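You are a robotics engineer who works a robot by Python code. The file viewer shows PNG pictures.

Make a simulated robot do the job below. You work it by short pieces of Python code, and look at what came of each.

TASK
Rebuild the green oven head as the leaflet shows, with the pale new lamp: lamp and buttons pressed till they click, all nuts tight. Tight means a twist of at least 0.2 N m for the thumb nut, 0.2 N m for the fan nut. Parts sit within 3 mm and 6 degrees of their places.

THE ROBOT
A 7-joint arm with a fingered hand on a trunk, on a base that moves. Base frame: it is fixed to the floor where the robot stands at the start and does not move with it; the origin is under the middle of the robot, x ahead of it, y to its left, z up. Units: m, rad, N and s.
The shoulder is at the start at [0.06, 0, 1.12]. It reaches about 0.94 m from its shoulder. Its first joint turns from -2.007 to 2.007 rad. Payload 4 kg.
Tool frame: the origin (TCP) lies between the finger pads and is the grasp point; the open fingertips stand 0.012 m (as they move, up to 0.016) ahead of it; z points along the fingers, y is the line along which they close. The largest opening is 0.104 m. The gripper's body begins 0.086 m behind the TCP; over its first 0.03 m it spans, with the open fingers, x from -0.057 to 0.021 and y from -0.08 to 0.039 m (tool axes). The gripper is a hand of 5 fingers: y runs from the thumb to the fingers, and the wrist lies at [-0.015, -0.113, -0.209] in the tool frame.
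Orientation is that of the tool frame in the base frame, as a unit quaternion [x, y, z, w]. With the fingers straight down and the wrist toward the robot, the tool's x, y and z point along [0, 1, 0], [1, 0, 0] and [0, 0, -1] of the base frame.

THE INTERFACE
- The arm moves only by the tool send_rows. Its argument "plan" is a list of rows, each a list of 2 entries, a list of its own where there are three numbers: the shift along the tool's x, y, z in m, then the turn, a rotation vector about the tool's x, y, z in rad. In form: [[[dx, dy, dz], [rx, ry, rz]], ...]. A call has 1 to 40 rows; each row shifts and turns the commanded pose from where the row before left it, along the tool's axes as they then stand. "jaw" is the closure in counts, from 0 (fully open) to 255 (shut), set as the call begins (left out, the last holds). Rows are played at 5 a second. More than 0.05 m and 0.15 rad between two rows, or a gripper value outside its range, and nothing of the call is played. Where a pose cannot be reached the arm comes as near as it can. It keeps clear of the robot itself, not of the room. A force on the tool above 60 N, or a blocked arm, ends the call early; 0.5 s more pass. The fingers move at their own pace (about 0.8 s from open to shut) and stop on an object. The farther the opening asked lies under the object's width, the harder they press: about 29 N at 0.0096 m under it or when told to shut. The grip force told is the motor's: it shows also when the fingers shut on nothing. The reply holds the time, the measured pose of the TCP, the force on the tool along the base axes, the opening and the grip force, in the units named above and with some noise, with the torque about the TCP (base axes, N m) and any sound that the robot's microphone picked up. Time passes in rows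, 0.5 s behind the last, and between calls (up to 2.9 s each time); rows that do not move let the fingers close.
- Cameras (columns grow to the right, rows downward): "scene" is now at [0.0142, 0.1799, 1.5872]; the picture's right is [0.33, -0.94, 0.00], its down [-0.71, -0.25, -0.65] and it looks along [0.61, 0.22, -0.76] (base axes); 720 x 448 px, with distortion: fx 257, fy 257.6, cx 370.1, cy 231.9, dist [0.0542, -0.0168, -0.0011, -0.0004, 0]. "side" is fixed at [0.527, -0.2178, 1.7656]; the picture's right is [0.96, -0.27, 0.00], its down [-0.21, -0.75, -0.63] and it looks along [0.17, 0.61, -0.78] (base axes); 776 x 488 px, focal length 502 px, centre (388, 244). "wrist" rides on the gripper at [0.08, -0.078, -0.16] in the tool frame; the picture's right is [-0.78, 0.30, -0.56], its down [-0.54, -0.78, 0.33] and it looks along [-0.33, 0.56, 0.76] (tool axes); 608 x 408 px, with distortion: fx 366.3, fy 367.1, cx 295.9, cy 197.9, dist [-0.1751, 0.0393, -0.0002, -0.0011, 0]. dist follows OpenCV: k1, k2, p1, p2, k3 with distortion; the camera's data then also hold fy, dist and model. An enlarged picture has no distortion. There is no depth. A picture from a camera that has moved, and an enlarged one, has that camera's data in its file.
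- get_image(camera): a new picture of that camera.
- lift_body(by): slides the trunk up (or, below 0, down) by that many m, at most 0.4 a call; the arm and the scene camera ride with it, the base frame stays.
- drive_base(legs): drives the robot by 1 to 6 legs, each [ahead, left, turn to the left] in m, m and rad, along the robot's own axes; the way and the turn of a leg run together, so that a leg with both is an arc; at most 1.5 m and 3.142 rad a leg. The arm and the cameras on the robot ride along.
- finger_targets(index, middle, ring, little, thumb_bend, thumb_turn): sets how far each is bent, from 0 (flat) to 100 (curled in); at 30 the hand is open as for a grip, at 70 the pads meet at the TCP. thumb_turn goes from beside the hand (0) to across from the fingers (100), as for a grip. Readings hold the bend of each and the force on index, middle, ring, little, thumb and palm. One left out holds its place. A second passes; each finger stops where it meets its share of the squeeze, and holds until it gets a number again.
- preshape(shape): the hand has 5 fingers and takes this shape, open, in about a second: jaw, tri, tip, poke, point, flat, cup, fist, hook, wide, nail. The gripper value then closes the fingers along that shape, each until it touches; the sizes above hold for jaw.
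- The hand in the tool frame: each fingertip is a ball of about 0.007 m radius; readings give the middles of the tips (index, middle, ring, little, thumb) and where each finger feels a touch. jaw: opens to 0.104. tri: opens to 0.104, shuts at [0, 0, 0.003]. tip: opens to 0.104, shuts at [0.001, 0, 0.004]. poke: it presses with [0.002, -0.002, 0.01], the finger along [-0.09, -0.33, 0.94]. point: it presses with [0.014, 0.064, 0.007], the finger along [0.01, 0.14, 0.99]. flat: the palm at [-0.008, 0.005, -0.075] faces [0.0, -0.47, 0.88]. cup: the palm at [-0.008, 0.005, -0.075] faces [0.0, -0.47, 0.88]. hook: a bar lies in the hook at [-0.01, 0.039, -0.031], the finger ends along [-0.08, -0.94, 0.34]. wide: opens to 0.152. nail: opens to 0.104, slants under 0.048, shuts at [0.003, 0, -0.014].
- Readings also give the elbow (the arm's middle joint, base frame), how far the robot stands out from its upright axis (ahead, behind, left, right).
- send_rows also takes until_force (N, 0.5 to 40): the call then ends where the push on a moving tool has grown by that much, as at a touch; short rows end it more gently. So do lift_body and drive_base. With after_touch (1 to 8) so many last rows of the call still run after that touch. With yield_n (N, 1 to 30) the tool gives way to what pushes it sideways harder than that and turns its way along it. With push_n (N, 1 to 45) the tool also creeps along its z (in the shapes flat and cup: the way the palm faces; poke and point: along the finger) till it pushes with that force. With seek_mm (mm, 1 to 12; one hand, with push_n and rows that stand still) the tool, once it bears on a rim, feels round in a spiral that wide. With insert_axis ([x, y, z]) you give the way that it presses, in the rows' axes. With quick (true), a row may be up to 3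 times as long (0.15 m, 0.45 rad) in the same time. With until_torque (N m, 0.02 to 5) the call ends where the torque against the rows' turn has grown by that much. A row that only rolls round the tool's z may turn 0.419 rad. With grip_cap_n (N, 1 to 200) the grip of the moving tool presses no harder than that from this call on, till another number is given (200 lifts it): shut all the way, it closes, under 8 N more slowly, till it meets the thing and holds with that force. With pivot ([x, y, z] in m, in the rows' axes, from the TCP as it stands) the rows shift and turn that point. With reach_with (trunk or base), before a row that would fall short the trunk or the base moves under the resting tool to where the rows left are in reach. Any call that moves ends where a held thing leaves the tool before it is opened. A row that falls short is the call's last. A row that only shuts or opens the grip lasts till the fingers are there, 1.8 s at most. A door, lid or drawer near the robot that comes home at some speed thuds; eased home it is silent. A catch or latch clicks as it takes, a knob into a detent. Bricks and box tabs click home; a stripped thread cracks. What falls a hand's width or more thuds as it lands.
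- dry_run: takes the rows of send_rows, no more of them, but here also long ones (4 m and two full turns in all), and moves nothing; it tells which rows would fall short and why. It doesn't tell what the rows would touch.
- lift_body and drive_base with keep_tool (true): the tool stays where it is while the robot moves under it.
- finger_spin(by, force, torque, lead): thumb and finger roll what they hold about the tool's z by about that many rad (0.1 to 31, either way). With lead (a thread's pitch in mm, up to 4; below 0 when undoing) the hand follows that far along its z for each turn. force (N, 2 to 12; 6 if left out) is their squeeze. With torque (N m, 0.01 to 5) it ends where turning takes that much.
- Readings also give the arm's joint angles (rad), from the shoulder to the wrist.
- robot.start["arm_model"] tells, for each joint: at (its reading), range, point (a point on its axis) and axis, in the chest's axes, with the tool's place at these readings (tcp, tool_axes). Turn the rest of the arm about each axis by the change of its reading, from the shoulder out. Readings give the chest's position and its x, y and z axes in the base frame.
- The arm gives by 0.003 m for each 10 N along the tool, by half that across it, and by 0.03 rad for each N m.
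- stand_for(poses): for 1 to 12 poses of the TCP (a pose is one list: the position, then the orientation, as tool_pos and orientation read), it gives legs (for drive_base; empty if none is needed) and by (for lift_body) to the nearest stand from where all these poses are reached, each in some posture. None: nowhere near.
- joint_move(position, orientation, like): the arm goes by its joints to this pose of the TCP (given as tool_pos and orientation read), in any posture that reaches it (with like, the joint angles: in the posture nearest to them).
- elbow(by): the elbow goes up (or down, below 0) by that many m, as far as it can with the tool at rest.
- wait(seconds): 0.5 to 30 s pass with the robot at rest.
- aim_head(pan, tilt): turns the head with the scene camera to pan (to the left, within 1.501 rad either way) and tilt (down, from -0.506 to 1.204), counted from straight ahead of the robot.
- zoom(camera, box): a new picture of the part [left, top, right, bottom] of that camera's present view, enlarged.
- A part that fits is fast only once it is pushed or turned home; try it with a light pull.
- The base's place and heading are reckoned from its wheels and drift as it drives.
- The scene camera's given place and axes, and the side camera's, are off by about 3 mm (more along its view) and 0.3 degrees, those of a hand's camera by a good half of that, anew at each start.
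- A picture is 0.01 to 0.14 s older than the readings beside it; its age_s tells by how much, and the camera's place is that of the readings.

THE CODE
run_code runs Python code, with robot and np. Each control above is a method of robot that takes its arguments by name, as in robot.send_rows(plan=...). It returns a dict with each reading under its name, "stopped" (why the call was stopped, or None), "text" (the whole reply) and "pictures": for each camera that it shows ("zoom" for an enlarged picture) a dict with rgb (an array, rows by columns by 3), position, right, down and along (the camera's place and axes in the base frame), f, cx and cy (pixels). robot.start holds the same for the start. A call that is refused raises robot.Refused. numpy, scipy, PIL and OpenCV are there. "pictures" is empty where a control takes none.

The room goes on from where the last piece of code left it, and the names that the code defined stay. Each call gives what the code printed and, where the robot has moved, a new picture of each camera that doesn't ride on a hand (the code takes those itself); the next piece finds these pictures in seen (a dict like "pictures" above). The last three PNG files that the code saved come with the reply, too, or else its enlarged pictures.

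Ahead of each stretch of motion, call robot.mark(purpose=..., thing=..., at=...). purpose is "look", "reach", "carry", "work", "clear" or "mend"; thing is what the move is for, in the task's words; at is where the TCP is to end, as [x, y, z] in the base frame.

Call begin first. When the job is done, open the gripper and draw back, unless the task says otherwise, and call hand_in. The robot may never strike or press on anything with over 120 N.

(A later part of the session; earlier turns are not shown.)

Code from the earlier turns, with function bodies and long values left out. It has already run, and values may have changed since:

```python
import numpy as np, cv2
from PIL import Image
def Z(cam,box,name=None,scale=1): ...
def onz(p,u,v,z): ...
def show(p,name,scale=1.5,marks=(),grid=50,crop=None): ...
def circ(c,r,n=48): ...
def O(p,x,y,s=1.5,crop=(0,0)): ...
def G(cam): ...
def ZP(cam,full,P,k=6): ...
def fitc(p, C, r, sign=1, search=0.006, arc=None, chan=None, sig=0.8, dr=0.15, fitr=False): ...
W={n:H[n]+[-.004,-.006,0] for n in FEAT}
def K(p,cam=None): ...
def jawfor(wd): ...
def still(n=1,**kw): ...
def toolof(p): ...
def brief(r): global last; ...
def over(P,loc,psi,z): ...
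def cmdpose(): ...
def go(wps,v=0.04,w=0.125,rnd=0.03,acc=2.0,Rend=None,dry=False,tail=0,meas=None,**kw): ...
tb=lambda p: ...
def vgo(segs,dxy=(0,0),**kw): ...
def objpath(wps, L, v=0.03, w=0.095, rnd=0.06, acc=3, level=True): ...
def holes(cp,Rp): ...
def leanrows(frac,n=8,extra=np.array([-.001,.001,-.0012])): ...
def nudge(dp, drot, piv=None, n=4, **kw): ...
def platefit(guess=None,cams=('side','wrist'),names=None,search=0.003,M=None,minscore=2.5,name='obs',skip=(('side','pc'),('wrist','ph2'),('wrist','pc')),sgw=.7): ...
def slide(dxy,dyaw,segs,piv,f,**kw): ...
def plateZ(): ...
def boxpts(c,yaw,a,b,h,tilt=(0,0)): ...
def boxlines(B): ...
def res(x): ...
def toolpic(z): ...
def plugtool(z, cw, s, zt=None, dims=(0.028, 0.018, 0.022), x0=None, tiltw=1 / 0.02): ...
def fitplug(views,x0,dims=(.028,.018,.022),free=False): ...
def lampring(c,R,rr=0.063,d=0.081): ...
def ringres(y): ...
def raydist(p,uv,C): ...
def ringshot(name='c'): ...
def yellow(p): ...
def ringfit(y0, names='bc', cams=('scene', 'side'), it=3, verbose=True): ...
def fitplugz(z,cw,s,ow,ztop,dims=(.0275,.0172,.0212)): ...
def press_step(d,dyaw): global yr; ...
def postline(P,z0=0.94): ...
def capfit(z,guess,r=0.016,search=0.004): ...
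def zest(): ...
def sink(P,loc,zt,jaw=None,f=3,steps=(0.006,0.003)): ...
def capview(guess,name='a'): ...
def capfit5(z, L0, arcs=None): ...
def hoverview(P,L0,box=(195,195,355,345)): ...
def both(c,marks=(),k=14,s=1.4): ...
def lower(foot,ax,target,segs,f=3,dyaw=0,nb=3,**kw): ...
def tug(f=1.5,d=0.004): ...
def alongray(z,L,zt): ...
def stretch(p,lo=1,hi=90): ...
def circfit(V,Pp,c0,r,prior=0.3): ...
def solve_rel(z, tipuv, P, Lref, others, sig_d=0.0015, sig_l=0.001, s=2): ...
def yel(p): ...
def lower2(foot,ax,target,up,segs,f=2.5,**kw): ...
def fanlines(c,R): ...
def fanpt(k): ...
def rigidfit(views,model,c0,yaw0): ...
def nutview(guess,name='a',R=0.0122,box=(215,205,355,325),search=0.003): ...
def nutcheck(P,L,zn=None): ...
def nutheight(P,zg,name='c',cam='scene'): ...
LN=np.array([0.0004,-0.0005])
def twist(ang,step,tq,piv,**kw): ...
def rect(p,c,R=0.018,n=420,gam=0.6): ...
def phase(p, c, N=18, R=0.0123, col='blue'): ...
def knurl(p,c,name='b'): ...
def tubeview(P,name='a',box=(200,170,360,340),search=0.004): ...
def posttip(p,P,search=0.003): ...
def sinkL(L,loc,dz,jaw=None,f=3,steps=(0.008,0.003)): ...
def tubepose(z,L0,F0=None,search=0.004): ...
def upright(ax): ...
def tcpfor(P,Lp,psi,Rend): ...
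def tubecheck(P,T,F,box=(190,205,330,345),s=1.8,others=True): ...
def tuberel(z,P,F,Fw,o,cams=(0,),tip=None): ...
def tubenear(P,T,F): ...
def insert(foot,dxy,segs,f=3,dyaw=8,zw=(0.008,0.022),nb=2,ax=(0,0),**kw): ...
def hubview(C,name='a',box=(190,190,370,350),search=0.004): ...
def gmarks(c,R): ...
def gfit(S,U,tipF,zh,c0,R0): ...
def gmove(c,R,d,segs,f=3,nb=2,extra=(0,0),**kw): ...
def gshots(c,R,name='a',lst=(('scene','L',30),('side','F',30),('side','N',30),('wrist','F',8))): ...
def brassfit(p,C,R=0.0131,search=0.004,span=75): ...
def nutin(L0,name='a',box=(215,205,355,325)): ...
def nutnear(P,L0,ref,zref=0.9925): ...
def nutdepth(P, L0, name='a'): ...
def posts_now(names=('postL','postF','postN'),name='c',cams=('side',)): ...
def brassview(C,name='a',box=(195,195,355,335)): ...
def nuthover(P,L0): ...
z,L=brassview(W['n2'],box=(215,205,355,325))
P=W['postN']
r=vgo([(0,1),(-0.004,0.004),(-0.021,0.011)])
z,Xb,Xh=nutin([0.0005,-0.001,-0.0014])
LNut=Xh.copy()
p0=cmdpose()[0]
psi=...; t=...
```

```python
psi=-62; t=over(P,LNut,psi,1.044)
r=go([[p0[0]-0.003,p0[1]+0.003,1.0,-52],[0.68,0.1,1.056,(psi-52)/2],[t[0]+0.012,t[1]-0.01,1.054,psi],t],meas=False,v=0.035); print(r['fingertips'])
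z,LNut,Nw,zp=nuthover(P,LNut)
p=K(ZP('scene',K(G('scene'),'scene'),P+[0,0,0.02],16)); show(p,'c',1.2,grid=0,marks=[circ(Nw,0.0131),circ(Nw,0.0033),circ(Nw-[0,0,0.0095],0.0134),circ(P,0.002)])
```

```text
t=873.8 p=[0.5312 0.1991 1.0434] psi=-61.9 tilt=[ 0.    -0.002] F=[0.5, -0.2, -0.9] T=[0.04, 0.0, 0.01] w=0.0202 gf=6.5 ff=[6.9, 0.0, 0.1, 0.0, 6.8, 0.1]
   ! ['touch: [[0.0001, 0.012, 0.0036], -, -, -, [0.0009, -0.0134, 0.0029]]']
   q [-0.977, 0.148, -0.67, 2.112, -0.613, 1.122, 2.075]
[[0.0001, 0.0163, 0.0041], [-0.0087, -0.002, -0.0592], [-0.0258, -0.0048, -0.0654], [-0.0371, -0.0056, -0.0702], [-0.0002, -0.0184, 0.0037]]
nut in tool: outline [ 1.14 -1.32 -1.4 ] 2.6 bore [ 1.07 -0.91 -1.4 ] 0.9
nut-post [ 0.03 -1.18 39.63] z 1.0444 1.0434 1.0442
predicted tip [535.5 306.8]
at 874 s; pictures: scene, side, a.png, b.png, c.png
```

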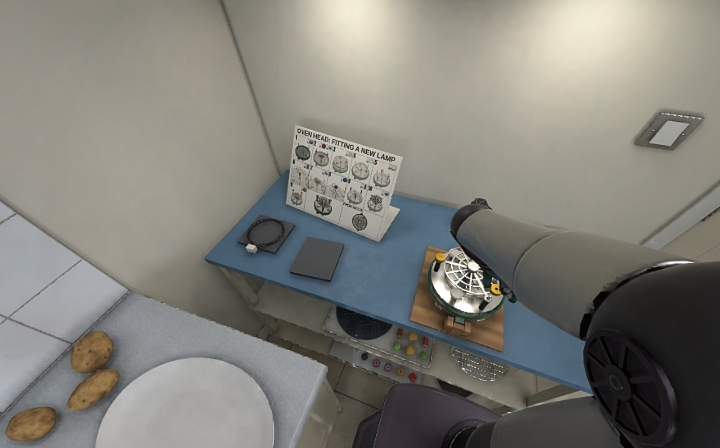

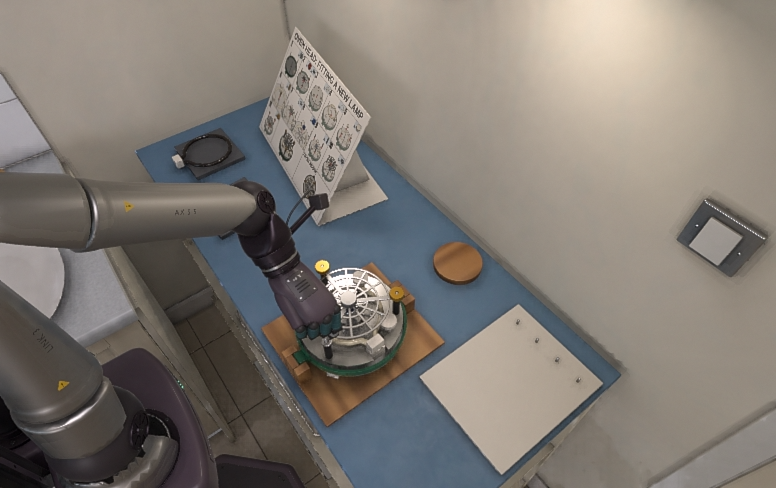

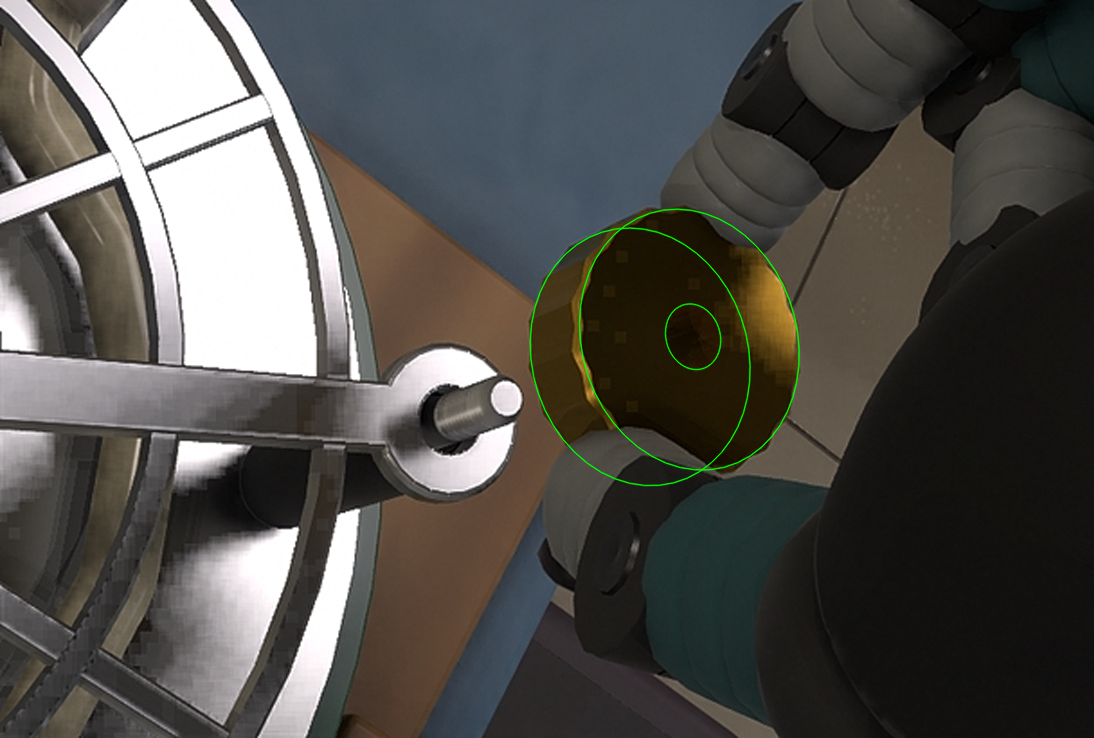

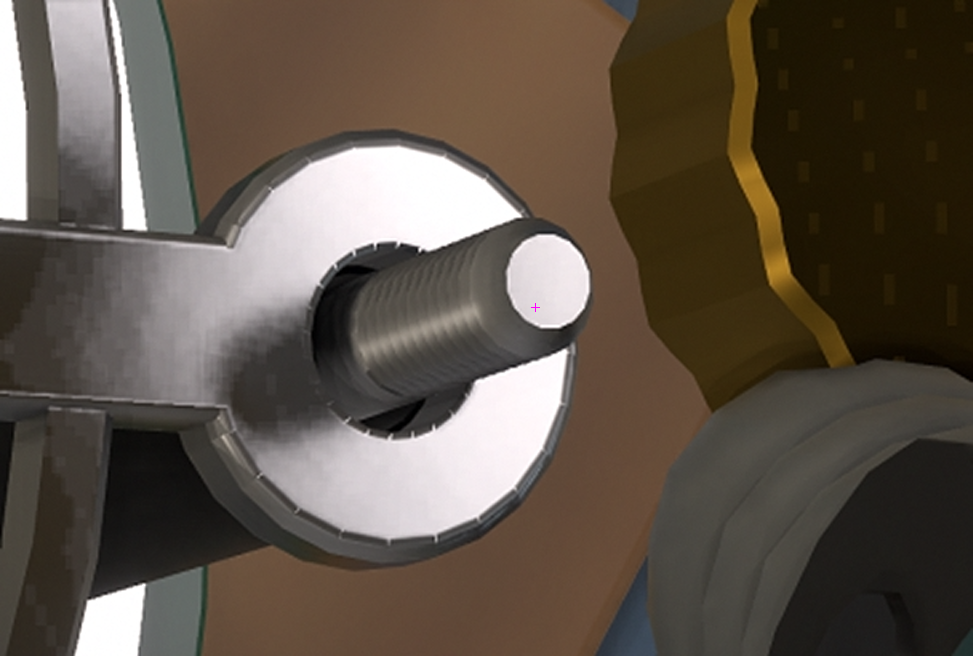

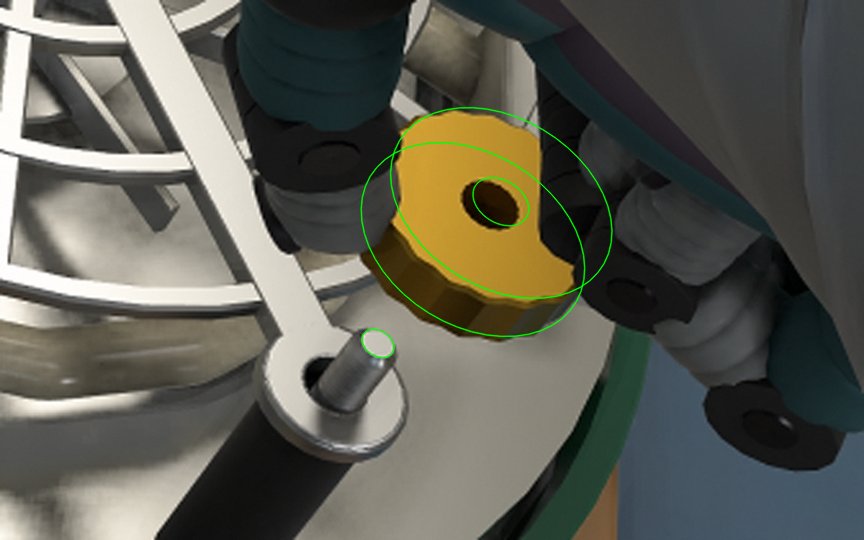

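```python
Pt=onz(*O(zp,547,281,1.6),1.0062); print('nut-tip wrist',((Nw-Pt)*1000).round(2))
d,Lf=solve_rel(zp,(547,281),P,LNut,[(p,(490,204.5),1.2,0)],s=1.6); tp,Rt=toolof(zp); Nt=tp+d+Rt@Lf; print('true',((Nt-P)*1000).round(2))
ref=rect(zp,np.r_[Pt[:2],0.9925],R=0.016,n=400,gam=1)
r=vgo([(Nt[2]-P[2]-0.0172-0.005,0.006),(0.005,0.0025)],dxy=(P-Nt)[:2],until_force=2.5)
z,Xh,Nw,Pm=nutnear(P,LNut,ref); Nt=Nw+(P-Pm)
p=K(ZP('scene',K(G('scene'),'scene'),P+[0,0,0.008],18)); Xs,s_,_=fitc(p,Nt,0.0033,1,0.003); print('scene',((Xs-P)*1000).round(2),s_); show(p,'c',1.4,grid=0,marks=[circ(Xs,0.0131),circ(Xs,0.0033),circ(P,0.002)])
```

```text
nut-tip wrist [-0.52 -0.07 39.63]
hand error [-0.65  0.79 -0.61] depth 0.11 [-0.   0.   0.1 -0.1 -0.4  0.5 -0.4  0.1]
true [-0.64 -0.46 38.91]
t=875.3 p=[0.5338 0.1991 1.0224] psi=-61.9 tilt=[-0.001 -0.002] F=[0.1, 0.2, -1.1] T=[-0.01, 0.01, -0.04] w=0.0202 gf=7.5 ff=[6.9, 0.1, 0.0, 0.1, 6.9, 0.1]
   ! ['touch: [[0.0001, 0.012, 0.0042], -, -, -, [0.001, -0.013, 0.0035]]']
nut in tool: outline [ 1.15 -1.33 -1.4 ] 2.6 bore [ 0.99 -0.89 -1.4 ] 0.8
post seen off [ 0.32 -1.92  0.  ] corr 0.51 nut-post [ 1.32  0.33 18.58] z 1.0234 1.0224 1.0222
scene [ 0.11 -0.13 18.58] 7.967088257251373
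at 875 s; pictures: scene, side, a.png, b.png, c.png
```

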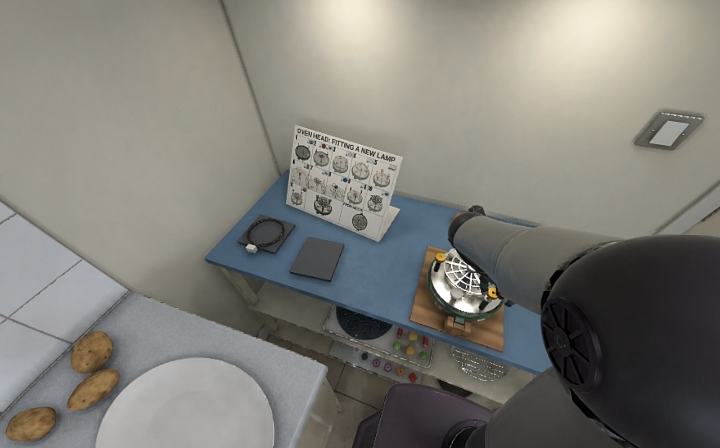

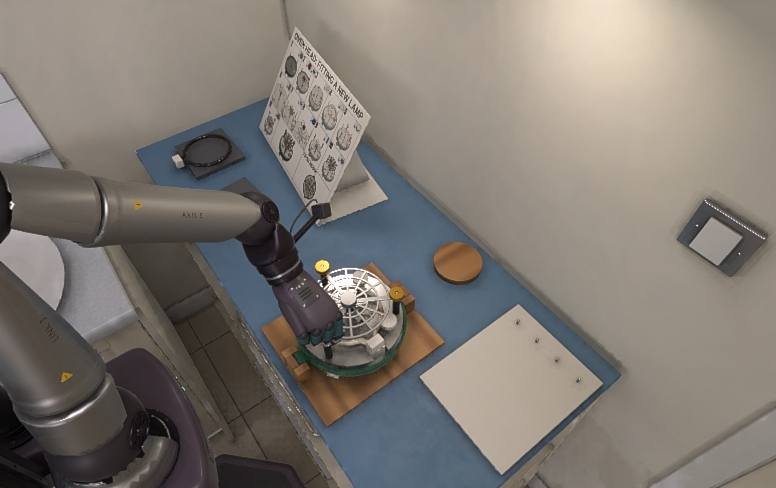

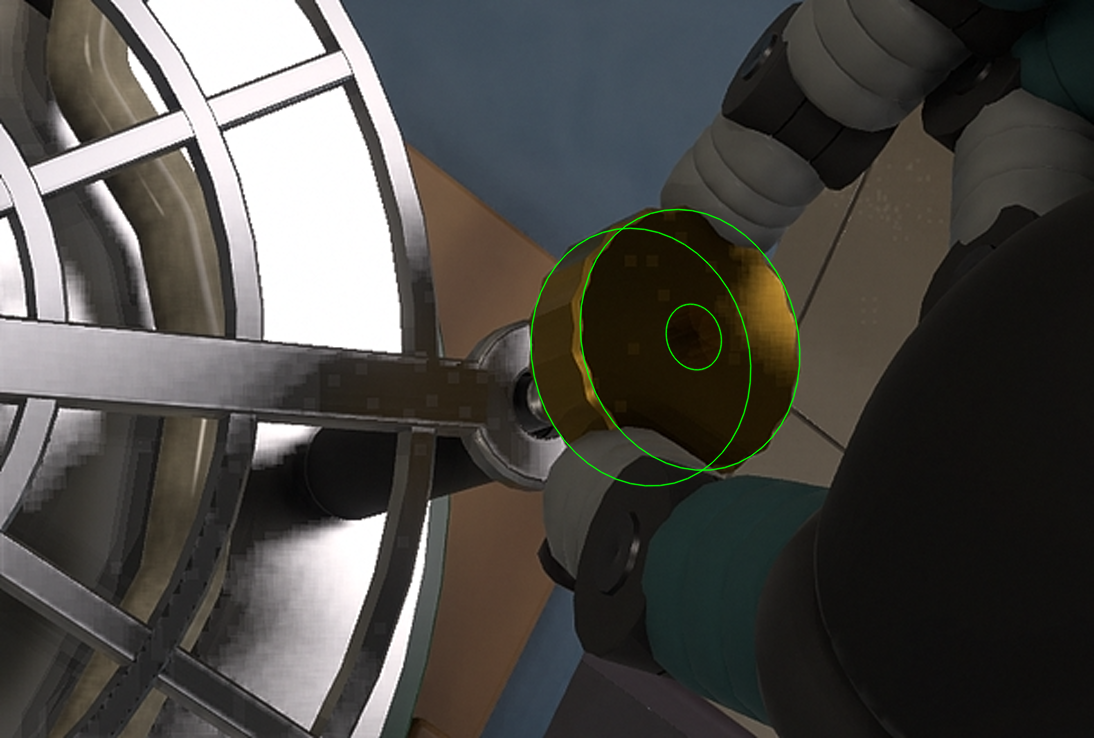

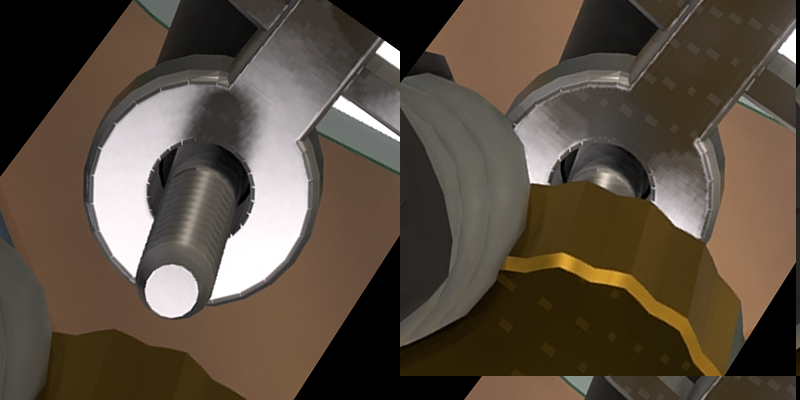

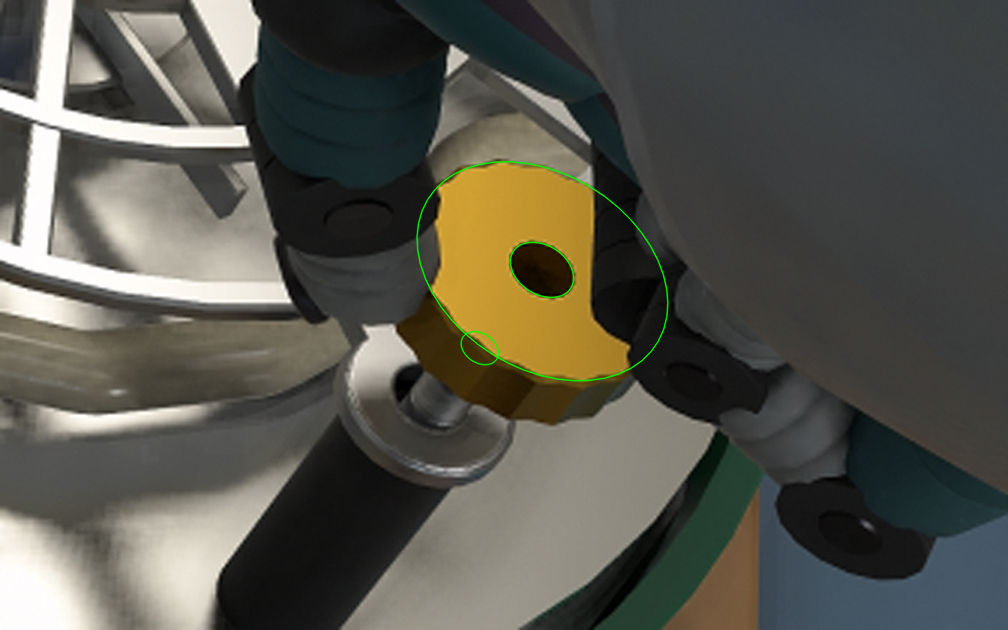

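```python
r=vgo([(0.002,0.001),(0.013,0.001)],dxy=(-0.0008,0.00025),until_force=2.5); print(r['fingertips'])
z,Xh=nutdepth(P,LNut)
```

```text
t=878.9 p=[0.5314 0.1988 1.0094] psi=-61.9 tilt=[ 0.    -0.002] F=[-1.0, 0.6, -0.9] T=[0.01, 0.01, 0.02] w=0.0206 gf=6.9 ff=[6.5, 0.0, 0.0, 0.0, 7.3, 0.0]
   ! ['touch: [[-0.0003, 0.0121, 0.004], -, -, -, [0.0009, -0.013, 0.0024]]', "stopped in row 15: the force on the tool changed by as much as was asked; the commanded pose now lies on the row's line, as far along as the tool got"]
[[0.0001, 0.0163, 0.0041], [-0.0087, -0.002, -0.0592], [-0.0258, -0.0048, -0.0654], [-0.0371, -0.0056, -0.0702], [-0.0002, -0.0184, 0.0037]]
in tool [ 1.03 -1.48 -1.4 ] [ 0.73 -1.19 -1.4 ] 0.4 top z on axis 1.011 lateral [ 1.08 -0.35] z 1.0091 1.0094
at 879 s; pictures: scene, side, a.png, b.png
```

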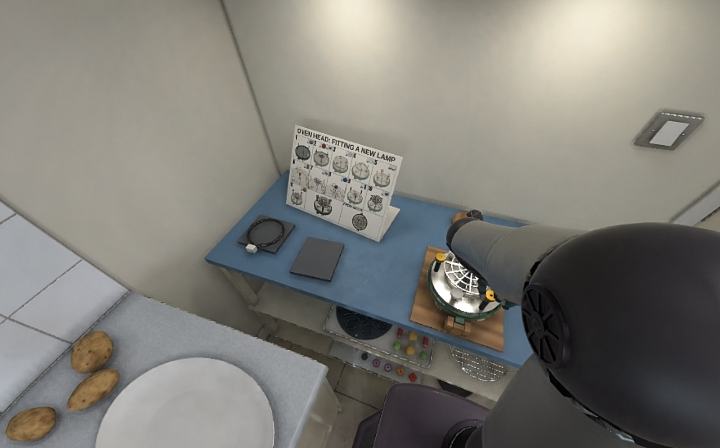

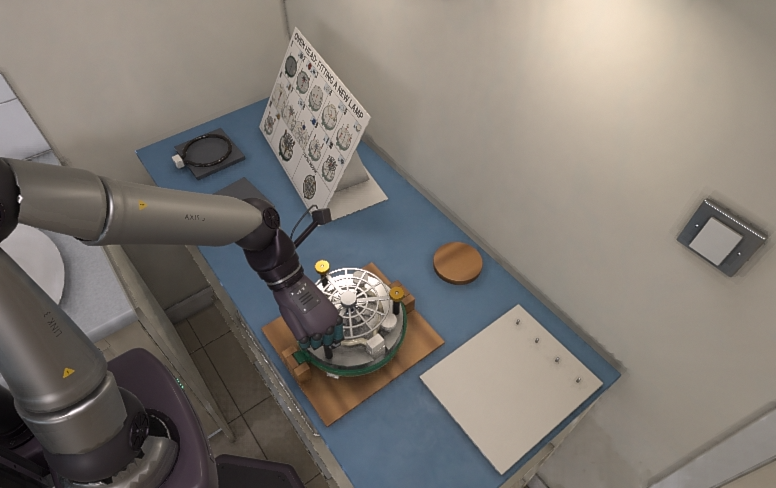

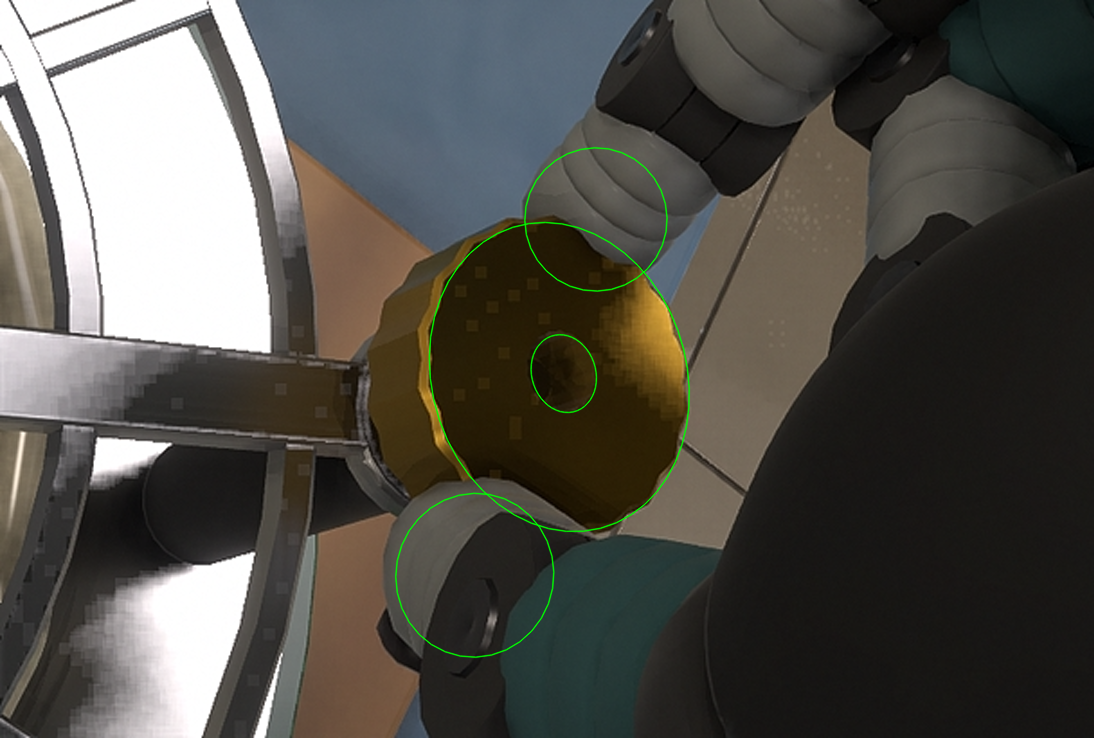

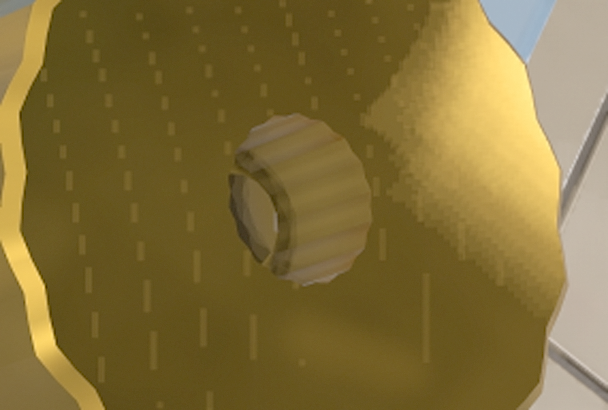

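```python
robot.mark(purpose='work',thing='thumb nut',at=[*P[:2],1.0058])
r=brief(robot.finger_spin(by=18.8,force=6,lead=0.9)); print(r['fingertips'])
z,Xh=nutdepth(P,[0,-0.001,-0.0014])
```

```text
t=930.5 p=[0.5322 0.1992 1.0066] psi=-61.9 tilt=[ 0.    -0.002] F=[0.6, -0.1, -0.3] T=[-0.01, 0.0, -0.02] w=0.0264 gf=0.1 ff=[0.1, 0.1, 0.0, 0.1, 0.0, 0.1]
   ! ['fingers rolled: 18.867', 'strokes: 26']
[[0.0082, 0.0204, 0.0037], [-0.0079, -0.0026, -0.0523], [-0.0254, -0.0062, -0.0583], [-0.0367, -0.0068, -0.0655], [-0.0067, -0.0215, 0.003]]
in tool [ 1.72 -2.21 -1.4 ] [ 1.37 -2.05 -1.4 ] 0.6 top z on axis 1.0072 lateral [ 0.11 -0.03] z 1.0059 1.0066
at 930 s; pictures: scene, side, a.png, b.png
```

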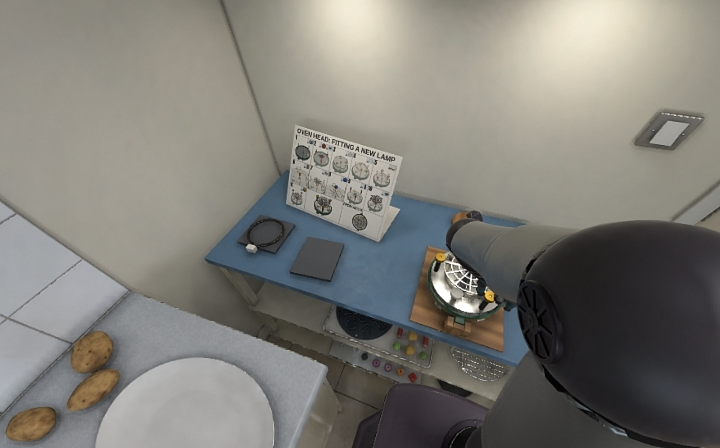

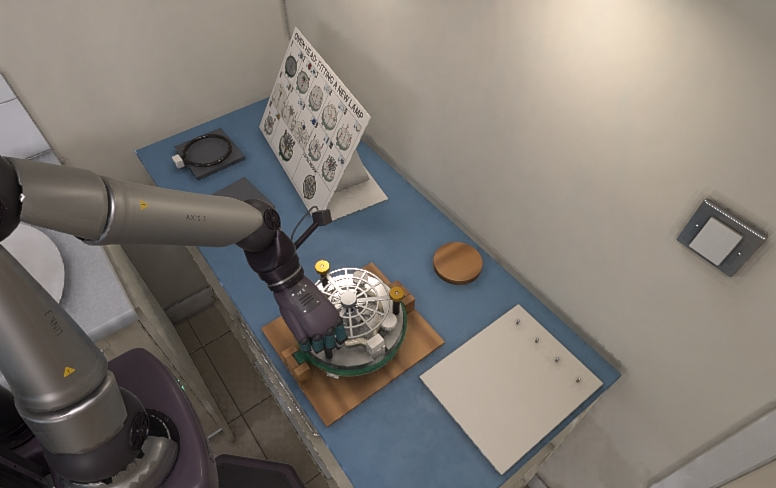

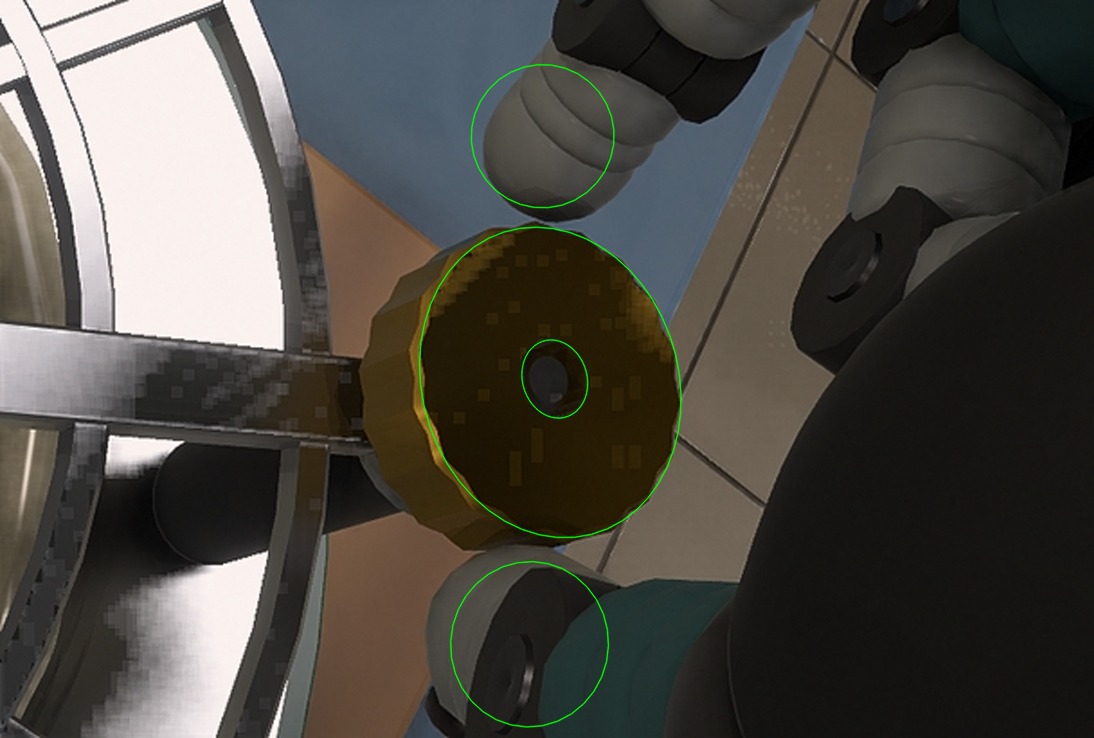

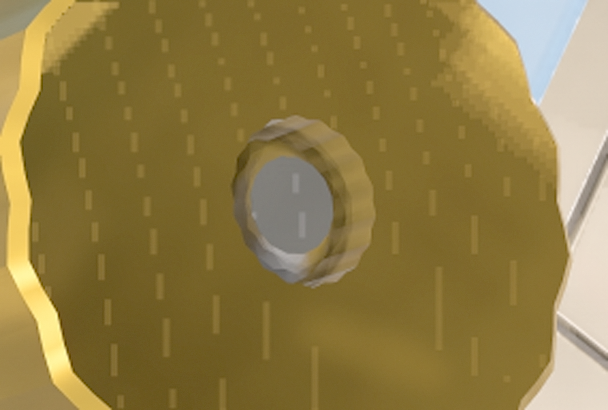

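```python
r=brief(robot.finger_spin(by=1.5,force=6,torque=0.08,lead=0.9)); print(r['fingertips'])
z,Xh=nutdepth(P,[0.001,-0.0015,-0.001])
```

```text
t=948.8 p=[0.5325 0.2007 1.0061] psi=-63.7 tilt=[-0.01  -0.002] F=[0.4, 0.4, -0.2] T=[0.01, 0.0, -0.01] w=0.043 gf=0.2 ff=[0.0, 0.1, 0.0, 0.0, 0.0, 0.1]
   ! ['fingers rolled: 1.361', 'strokes: 3', 'stopped: the twist at the wrist rose to the torque asked for']
[[0.0, 0.0277, 0.0041], [-0.0094, -0.004, -0.0463], [-0.0251, -0.0072, -0.0563], [-0.0351, -0.0083, -0.0625], [-0.0003, -0.0301, 0.0038]]
in tool [ 0.92 -0.32 -1.  ] [ 0.69 -0.1  -1.  ] 0.7 top z on axis 1.0081 lateral [ 0.18 -0.06] z 1.006 1.0061
at 949 s; pictures: scene, side, a.png, b.png
```

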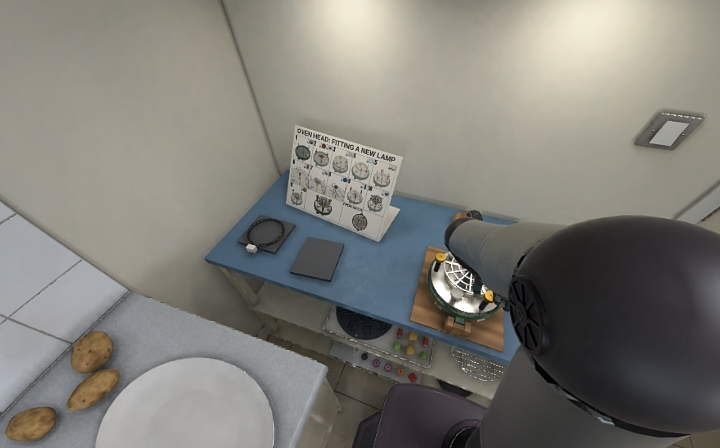

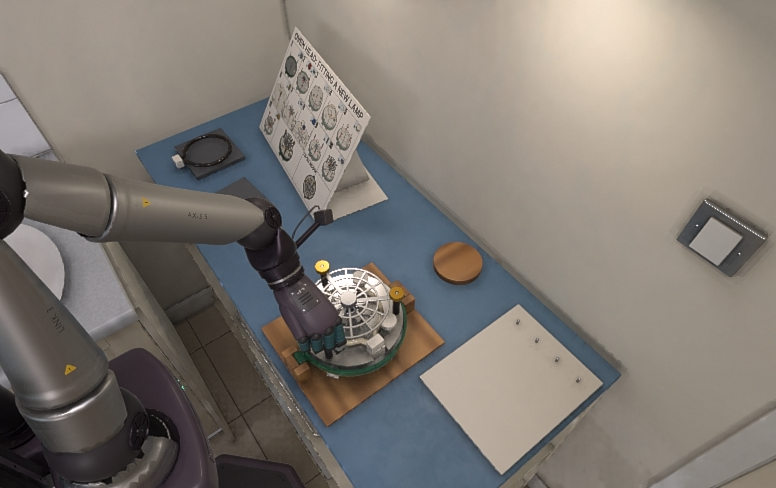

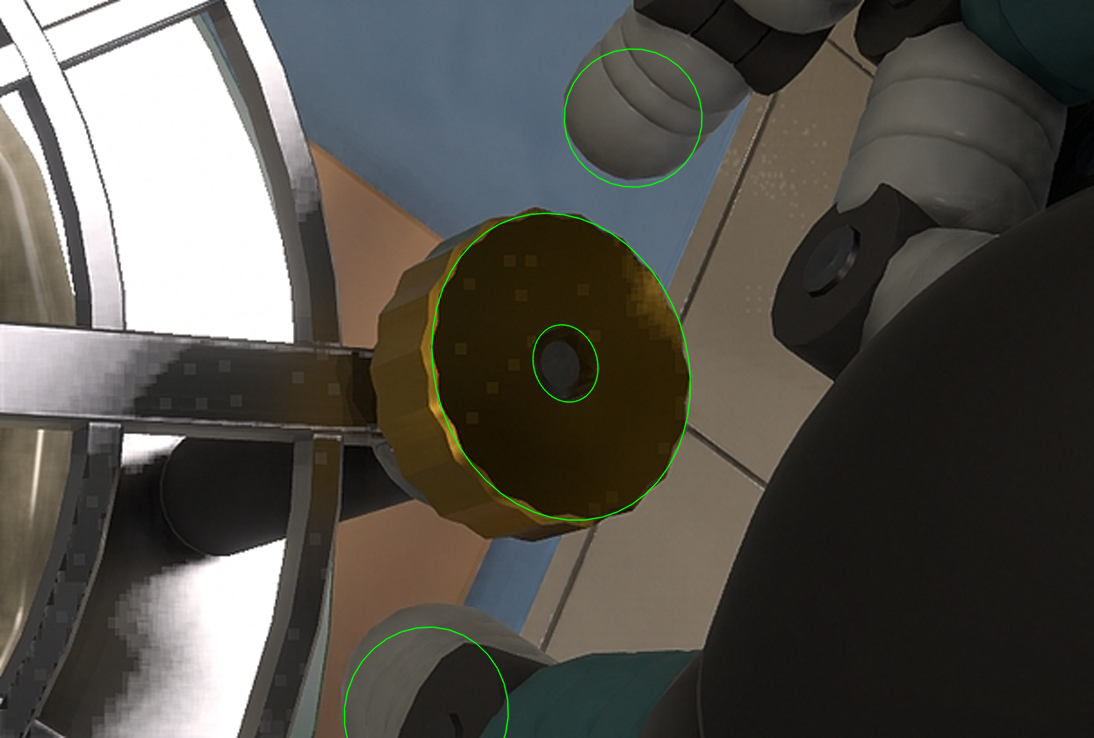

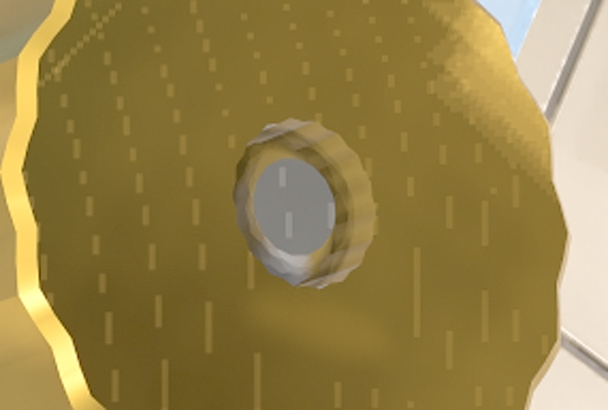

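```python
NT=np.r_[P[:2],1.0069]; LT=np.array([0.0002,0.0006])
robot.mark(purpose='reach',thing='thumb nut',at=over(P,LT,-55,1.006)[:3])
p0=cmdpose()[0]; r=go([[p0[0],p0[1],1.028,-55]],meas=False,v=0.012)
r=brief(robot.preshape(shape='tri'))
z,L=brassview(NT)
r=sinkL(L,LT,zest()-1.006,jaw=jawfor(0.044),steps=(0.005,0.003))
z,L=brassview(NT,box=(215,205,355,325)); print(last['fingertips'])
```

```text
t=950.0 p=[0.5327 0.201  1.027 ] psi=-55.2 tilt=[-0.002 -0.001] F=[-0.5, -0.4, 0.1] T=[-0.01, -0.03, -0.01] w=0.043 gf=0.0 ff=[0.0, 0.0, 0.0, 0.0, 0.1, 0.1]
   q [-0.969, 0.152, -0.654, 2.168, -0.668, 1.016, 2.046]
t=950.9 p=[0.5328 0.2012 1.0274] psi=-55.0 tilt=[-0.003  0.001] F=[0.6, -0.1, 0.1] T=[0.01, 0.02, -0.01] w=0.0955 gf=0.1 ff=[0.0, 0.1, 0.0, 0.1, 0.0, 0.0]
nut in tool [ 0.22  0.25 21.28] 3.7 z 1.0282 1.0274 1.028
err [-0.18  0.3 ] down 22.0
t=955.4 p=[0.5321 0.2009 1.0059] psi=-55.2 tilt=[-0.003  0.001] F=[0.0, -0.4, 0.7] T=[0.01, 0.0, 0.01] w=0.0437 gf=0.0 ff=[0.1, 0.0, 0.0, 0.0, 0.0, 0.0]
nut in tool [ 0.95  0.07 -0.94] 3.6 z 1.006 1.0059 1.0062
[[0.008, 0.0296, 0.0043], [-0.009, 0.0293, 0.0048], [-0.0247, -0.0071, -0.0546], [-0.0351, -0.0083, -0.0625], [0.0, -0.0295, 0.0028]]
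at 955 s; pictures: scene, side, a.png
```

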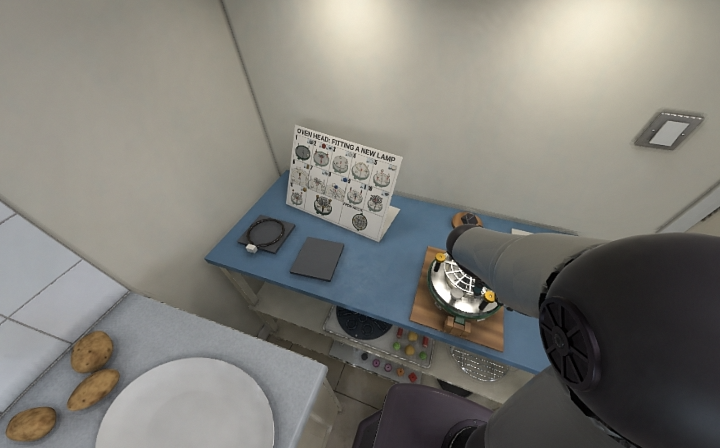

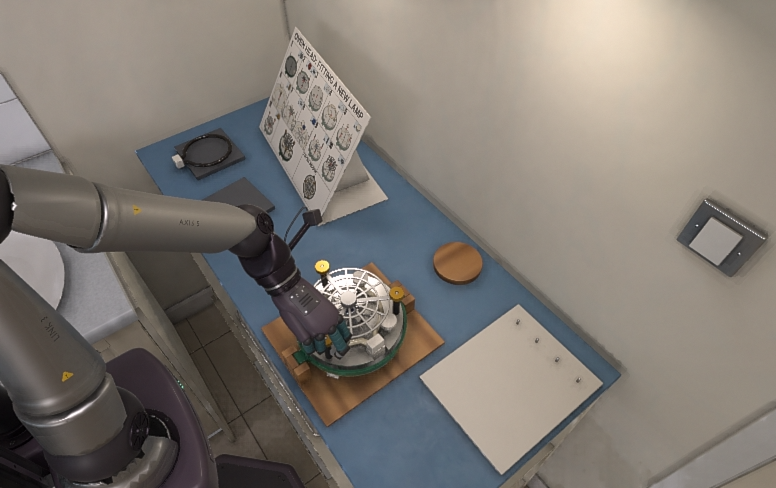

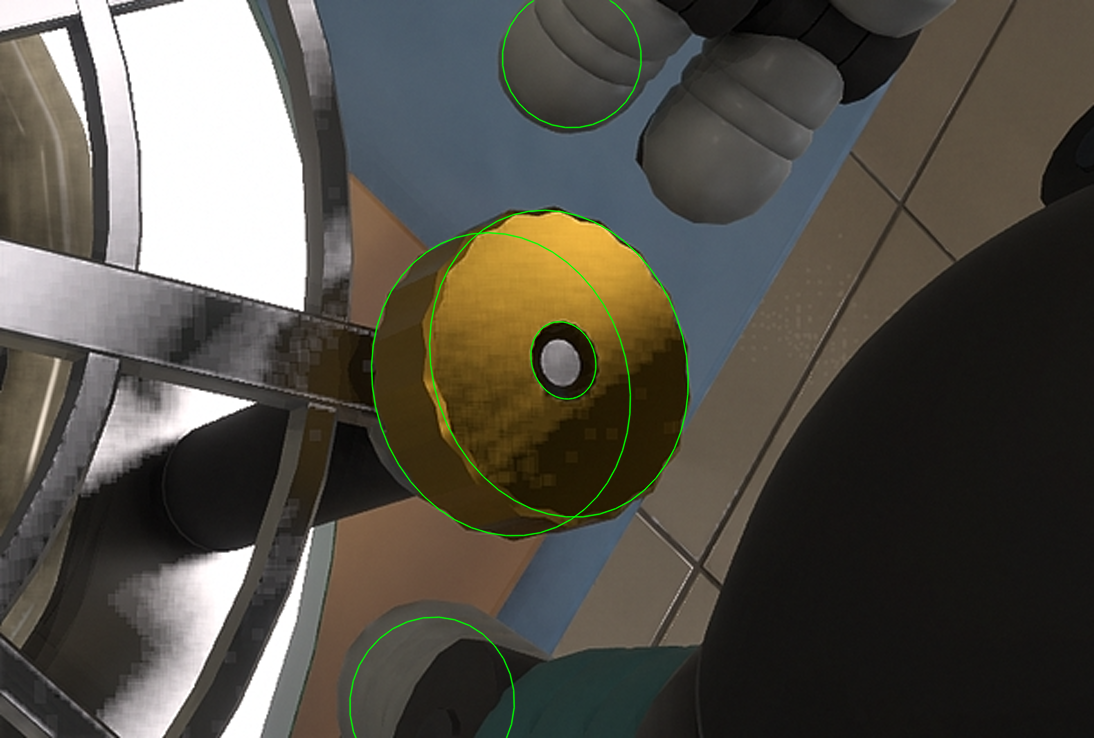

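```python
robot.mark(purpose='work',thing='thumb nut',at=last['tool_pos'])
r=brief(robot.send_rows(plan=[[[0.0006,-0.0002,0],[0,0,0]]]+[[[0,0,0],[0,0,0]]]*8,jaw=255,grip_cap_n=22)); print(r['fingertips'])
def kview(P,name='a'):
    z=K(Z('wrist',(215,205,355,325)),'wrist'); tp,Rt=toolof(z); X,s_,_=fitc(z,np.r_[P[:2],1.0062],0.0019,-1,0.005)
    L=Rt.T@(X-tp); F=Rt.T@np.array(last['ft_force']); print('   post in tool',(L*1000).round(2),round(s_,1),'F tool',F.round(1))
    v=(np.array(z['position'])-X); Xt=X+v/v[2]*0.0007*0+[0,0,0.0007]
    im=rect(z,Xt,R=0.017,n=520,gam=0.55).copy()
    for a in np.radians(np.arange(0,360,20)):
        cv2.line(im,(int(260+np.cos(a)*150),int(260-np.sin(a)*150)),(int(260+np.cos(a)*180),int(260-np.sin(a)*180)),(0,255,255),1)
    KS.append(im); Image.fromarray(np.hstack(KS[-3:])).save('b.png')
    show(z,name,1.3,grid=0,marks=[circ(X,0.0019)]); return L,F
KS=[]; L,F=kview(P)
```

```text
t=958.3 p=[0.5319 0.2009 1.0057] psi=-55.2 tilt=[-0.003  0.001] F=[0.1, -0.3, 0.4] T=[-0.02, 0.01, -0.02] w=0.0165 gf=22.4 ff=[9.4, 10.4, 0.1, 0.0, 20.3, 0.0]
   ! ['mean force: [-0.78, -0.43, 0.07]', 'touch: [[0.0069, 0.0116, 0.004], [-0.0053, 0.0119, 0.004], -, -, [0.0004, -0.0124, 0.0028]]']
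[[0.0099, 0.0159, 0.0034], [-0.0086, 0.0167, 0.004], [-0.0251, -0.0051, -0.0646], [-0.0368, -0.006, -0.0707], [0.0018, -0.0173, 0.0034]]
   post in tool [ 0.94  0.38 -0.4 ] 8.3 F tool [-0.1  0.3 -0.4]
at 958 s; pictures: scene, side, b.png, a.png
```

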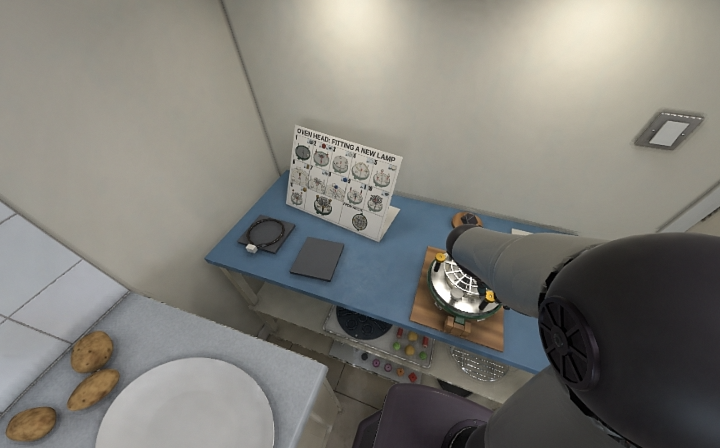

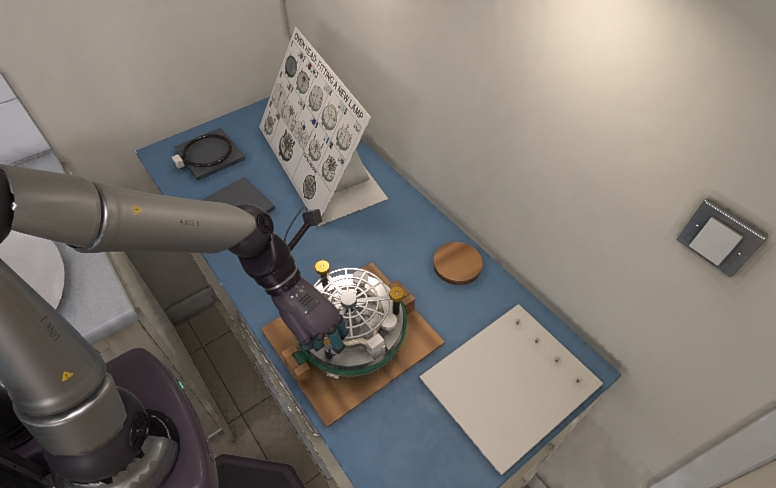

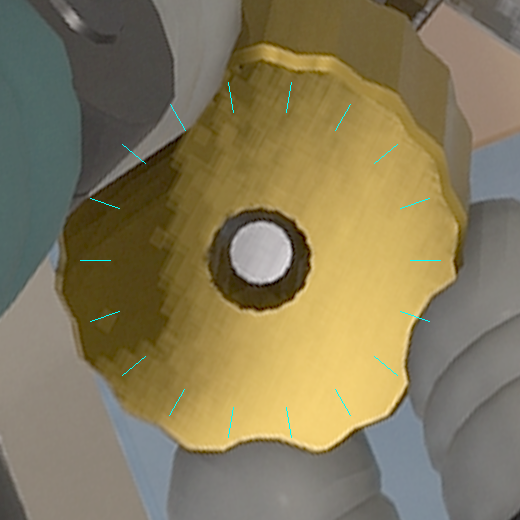

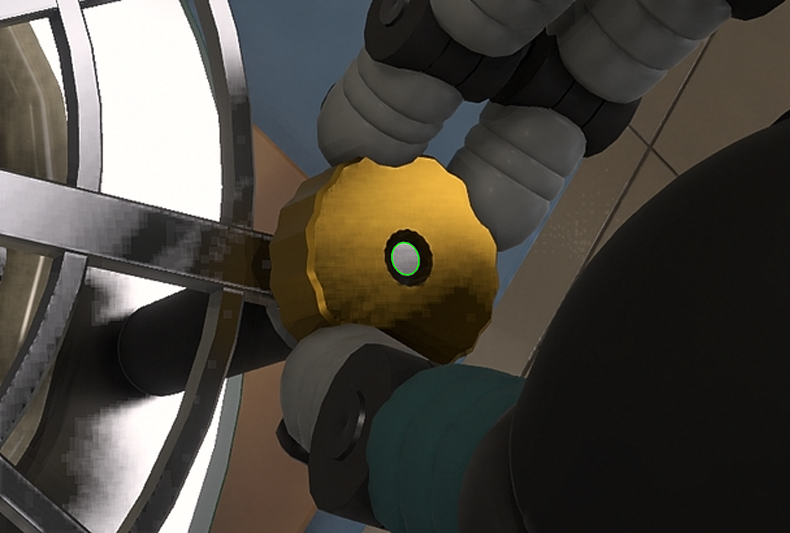

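```python
r=twist(0.6,0.05,0.28,[0.0009,0.0004,0]); L,F=kview(P)
```

```text
t=961.2 p=[0.5324 0.2016 1.0051] psi=-89.1 tilt=[-0.008 -0.004] F=[1.0, -2.4, -0.4] T=[-0.01, -0.02, 0.17] w=0.0161 gf=22.2 ff=[15.7, 10.5, 0.1, 0.0, 18.7, 0.0]
   ! ['touch: [[0.0064, 0.0115, 0.0039], [-0.0062, 0.0135, 0.0033], -, -, [-0.0006, -0.0108, 0.0021]]']
   turned 33.9 q [-0.873, 0.405, -0.667, 1.977, -0.321, 1.218, 2.283] [[0.0089, 0.0157, 0.0038], [-0.0086, 0.0167, 0.004], [-0.0247, -0.0038, -0.0655], [-0.0368, -0.006, -0.0707], [-0.0011, -0.0161, 0.0015]]
   post in tool [-0.33  1.02 -0.29] 7.8 F tool [1.  2.4 0.4]
at 961 s; pictures: scene, side, b.png, a.png
```

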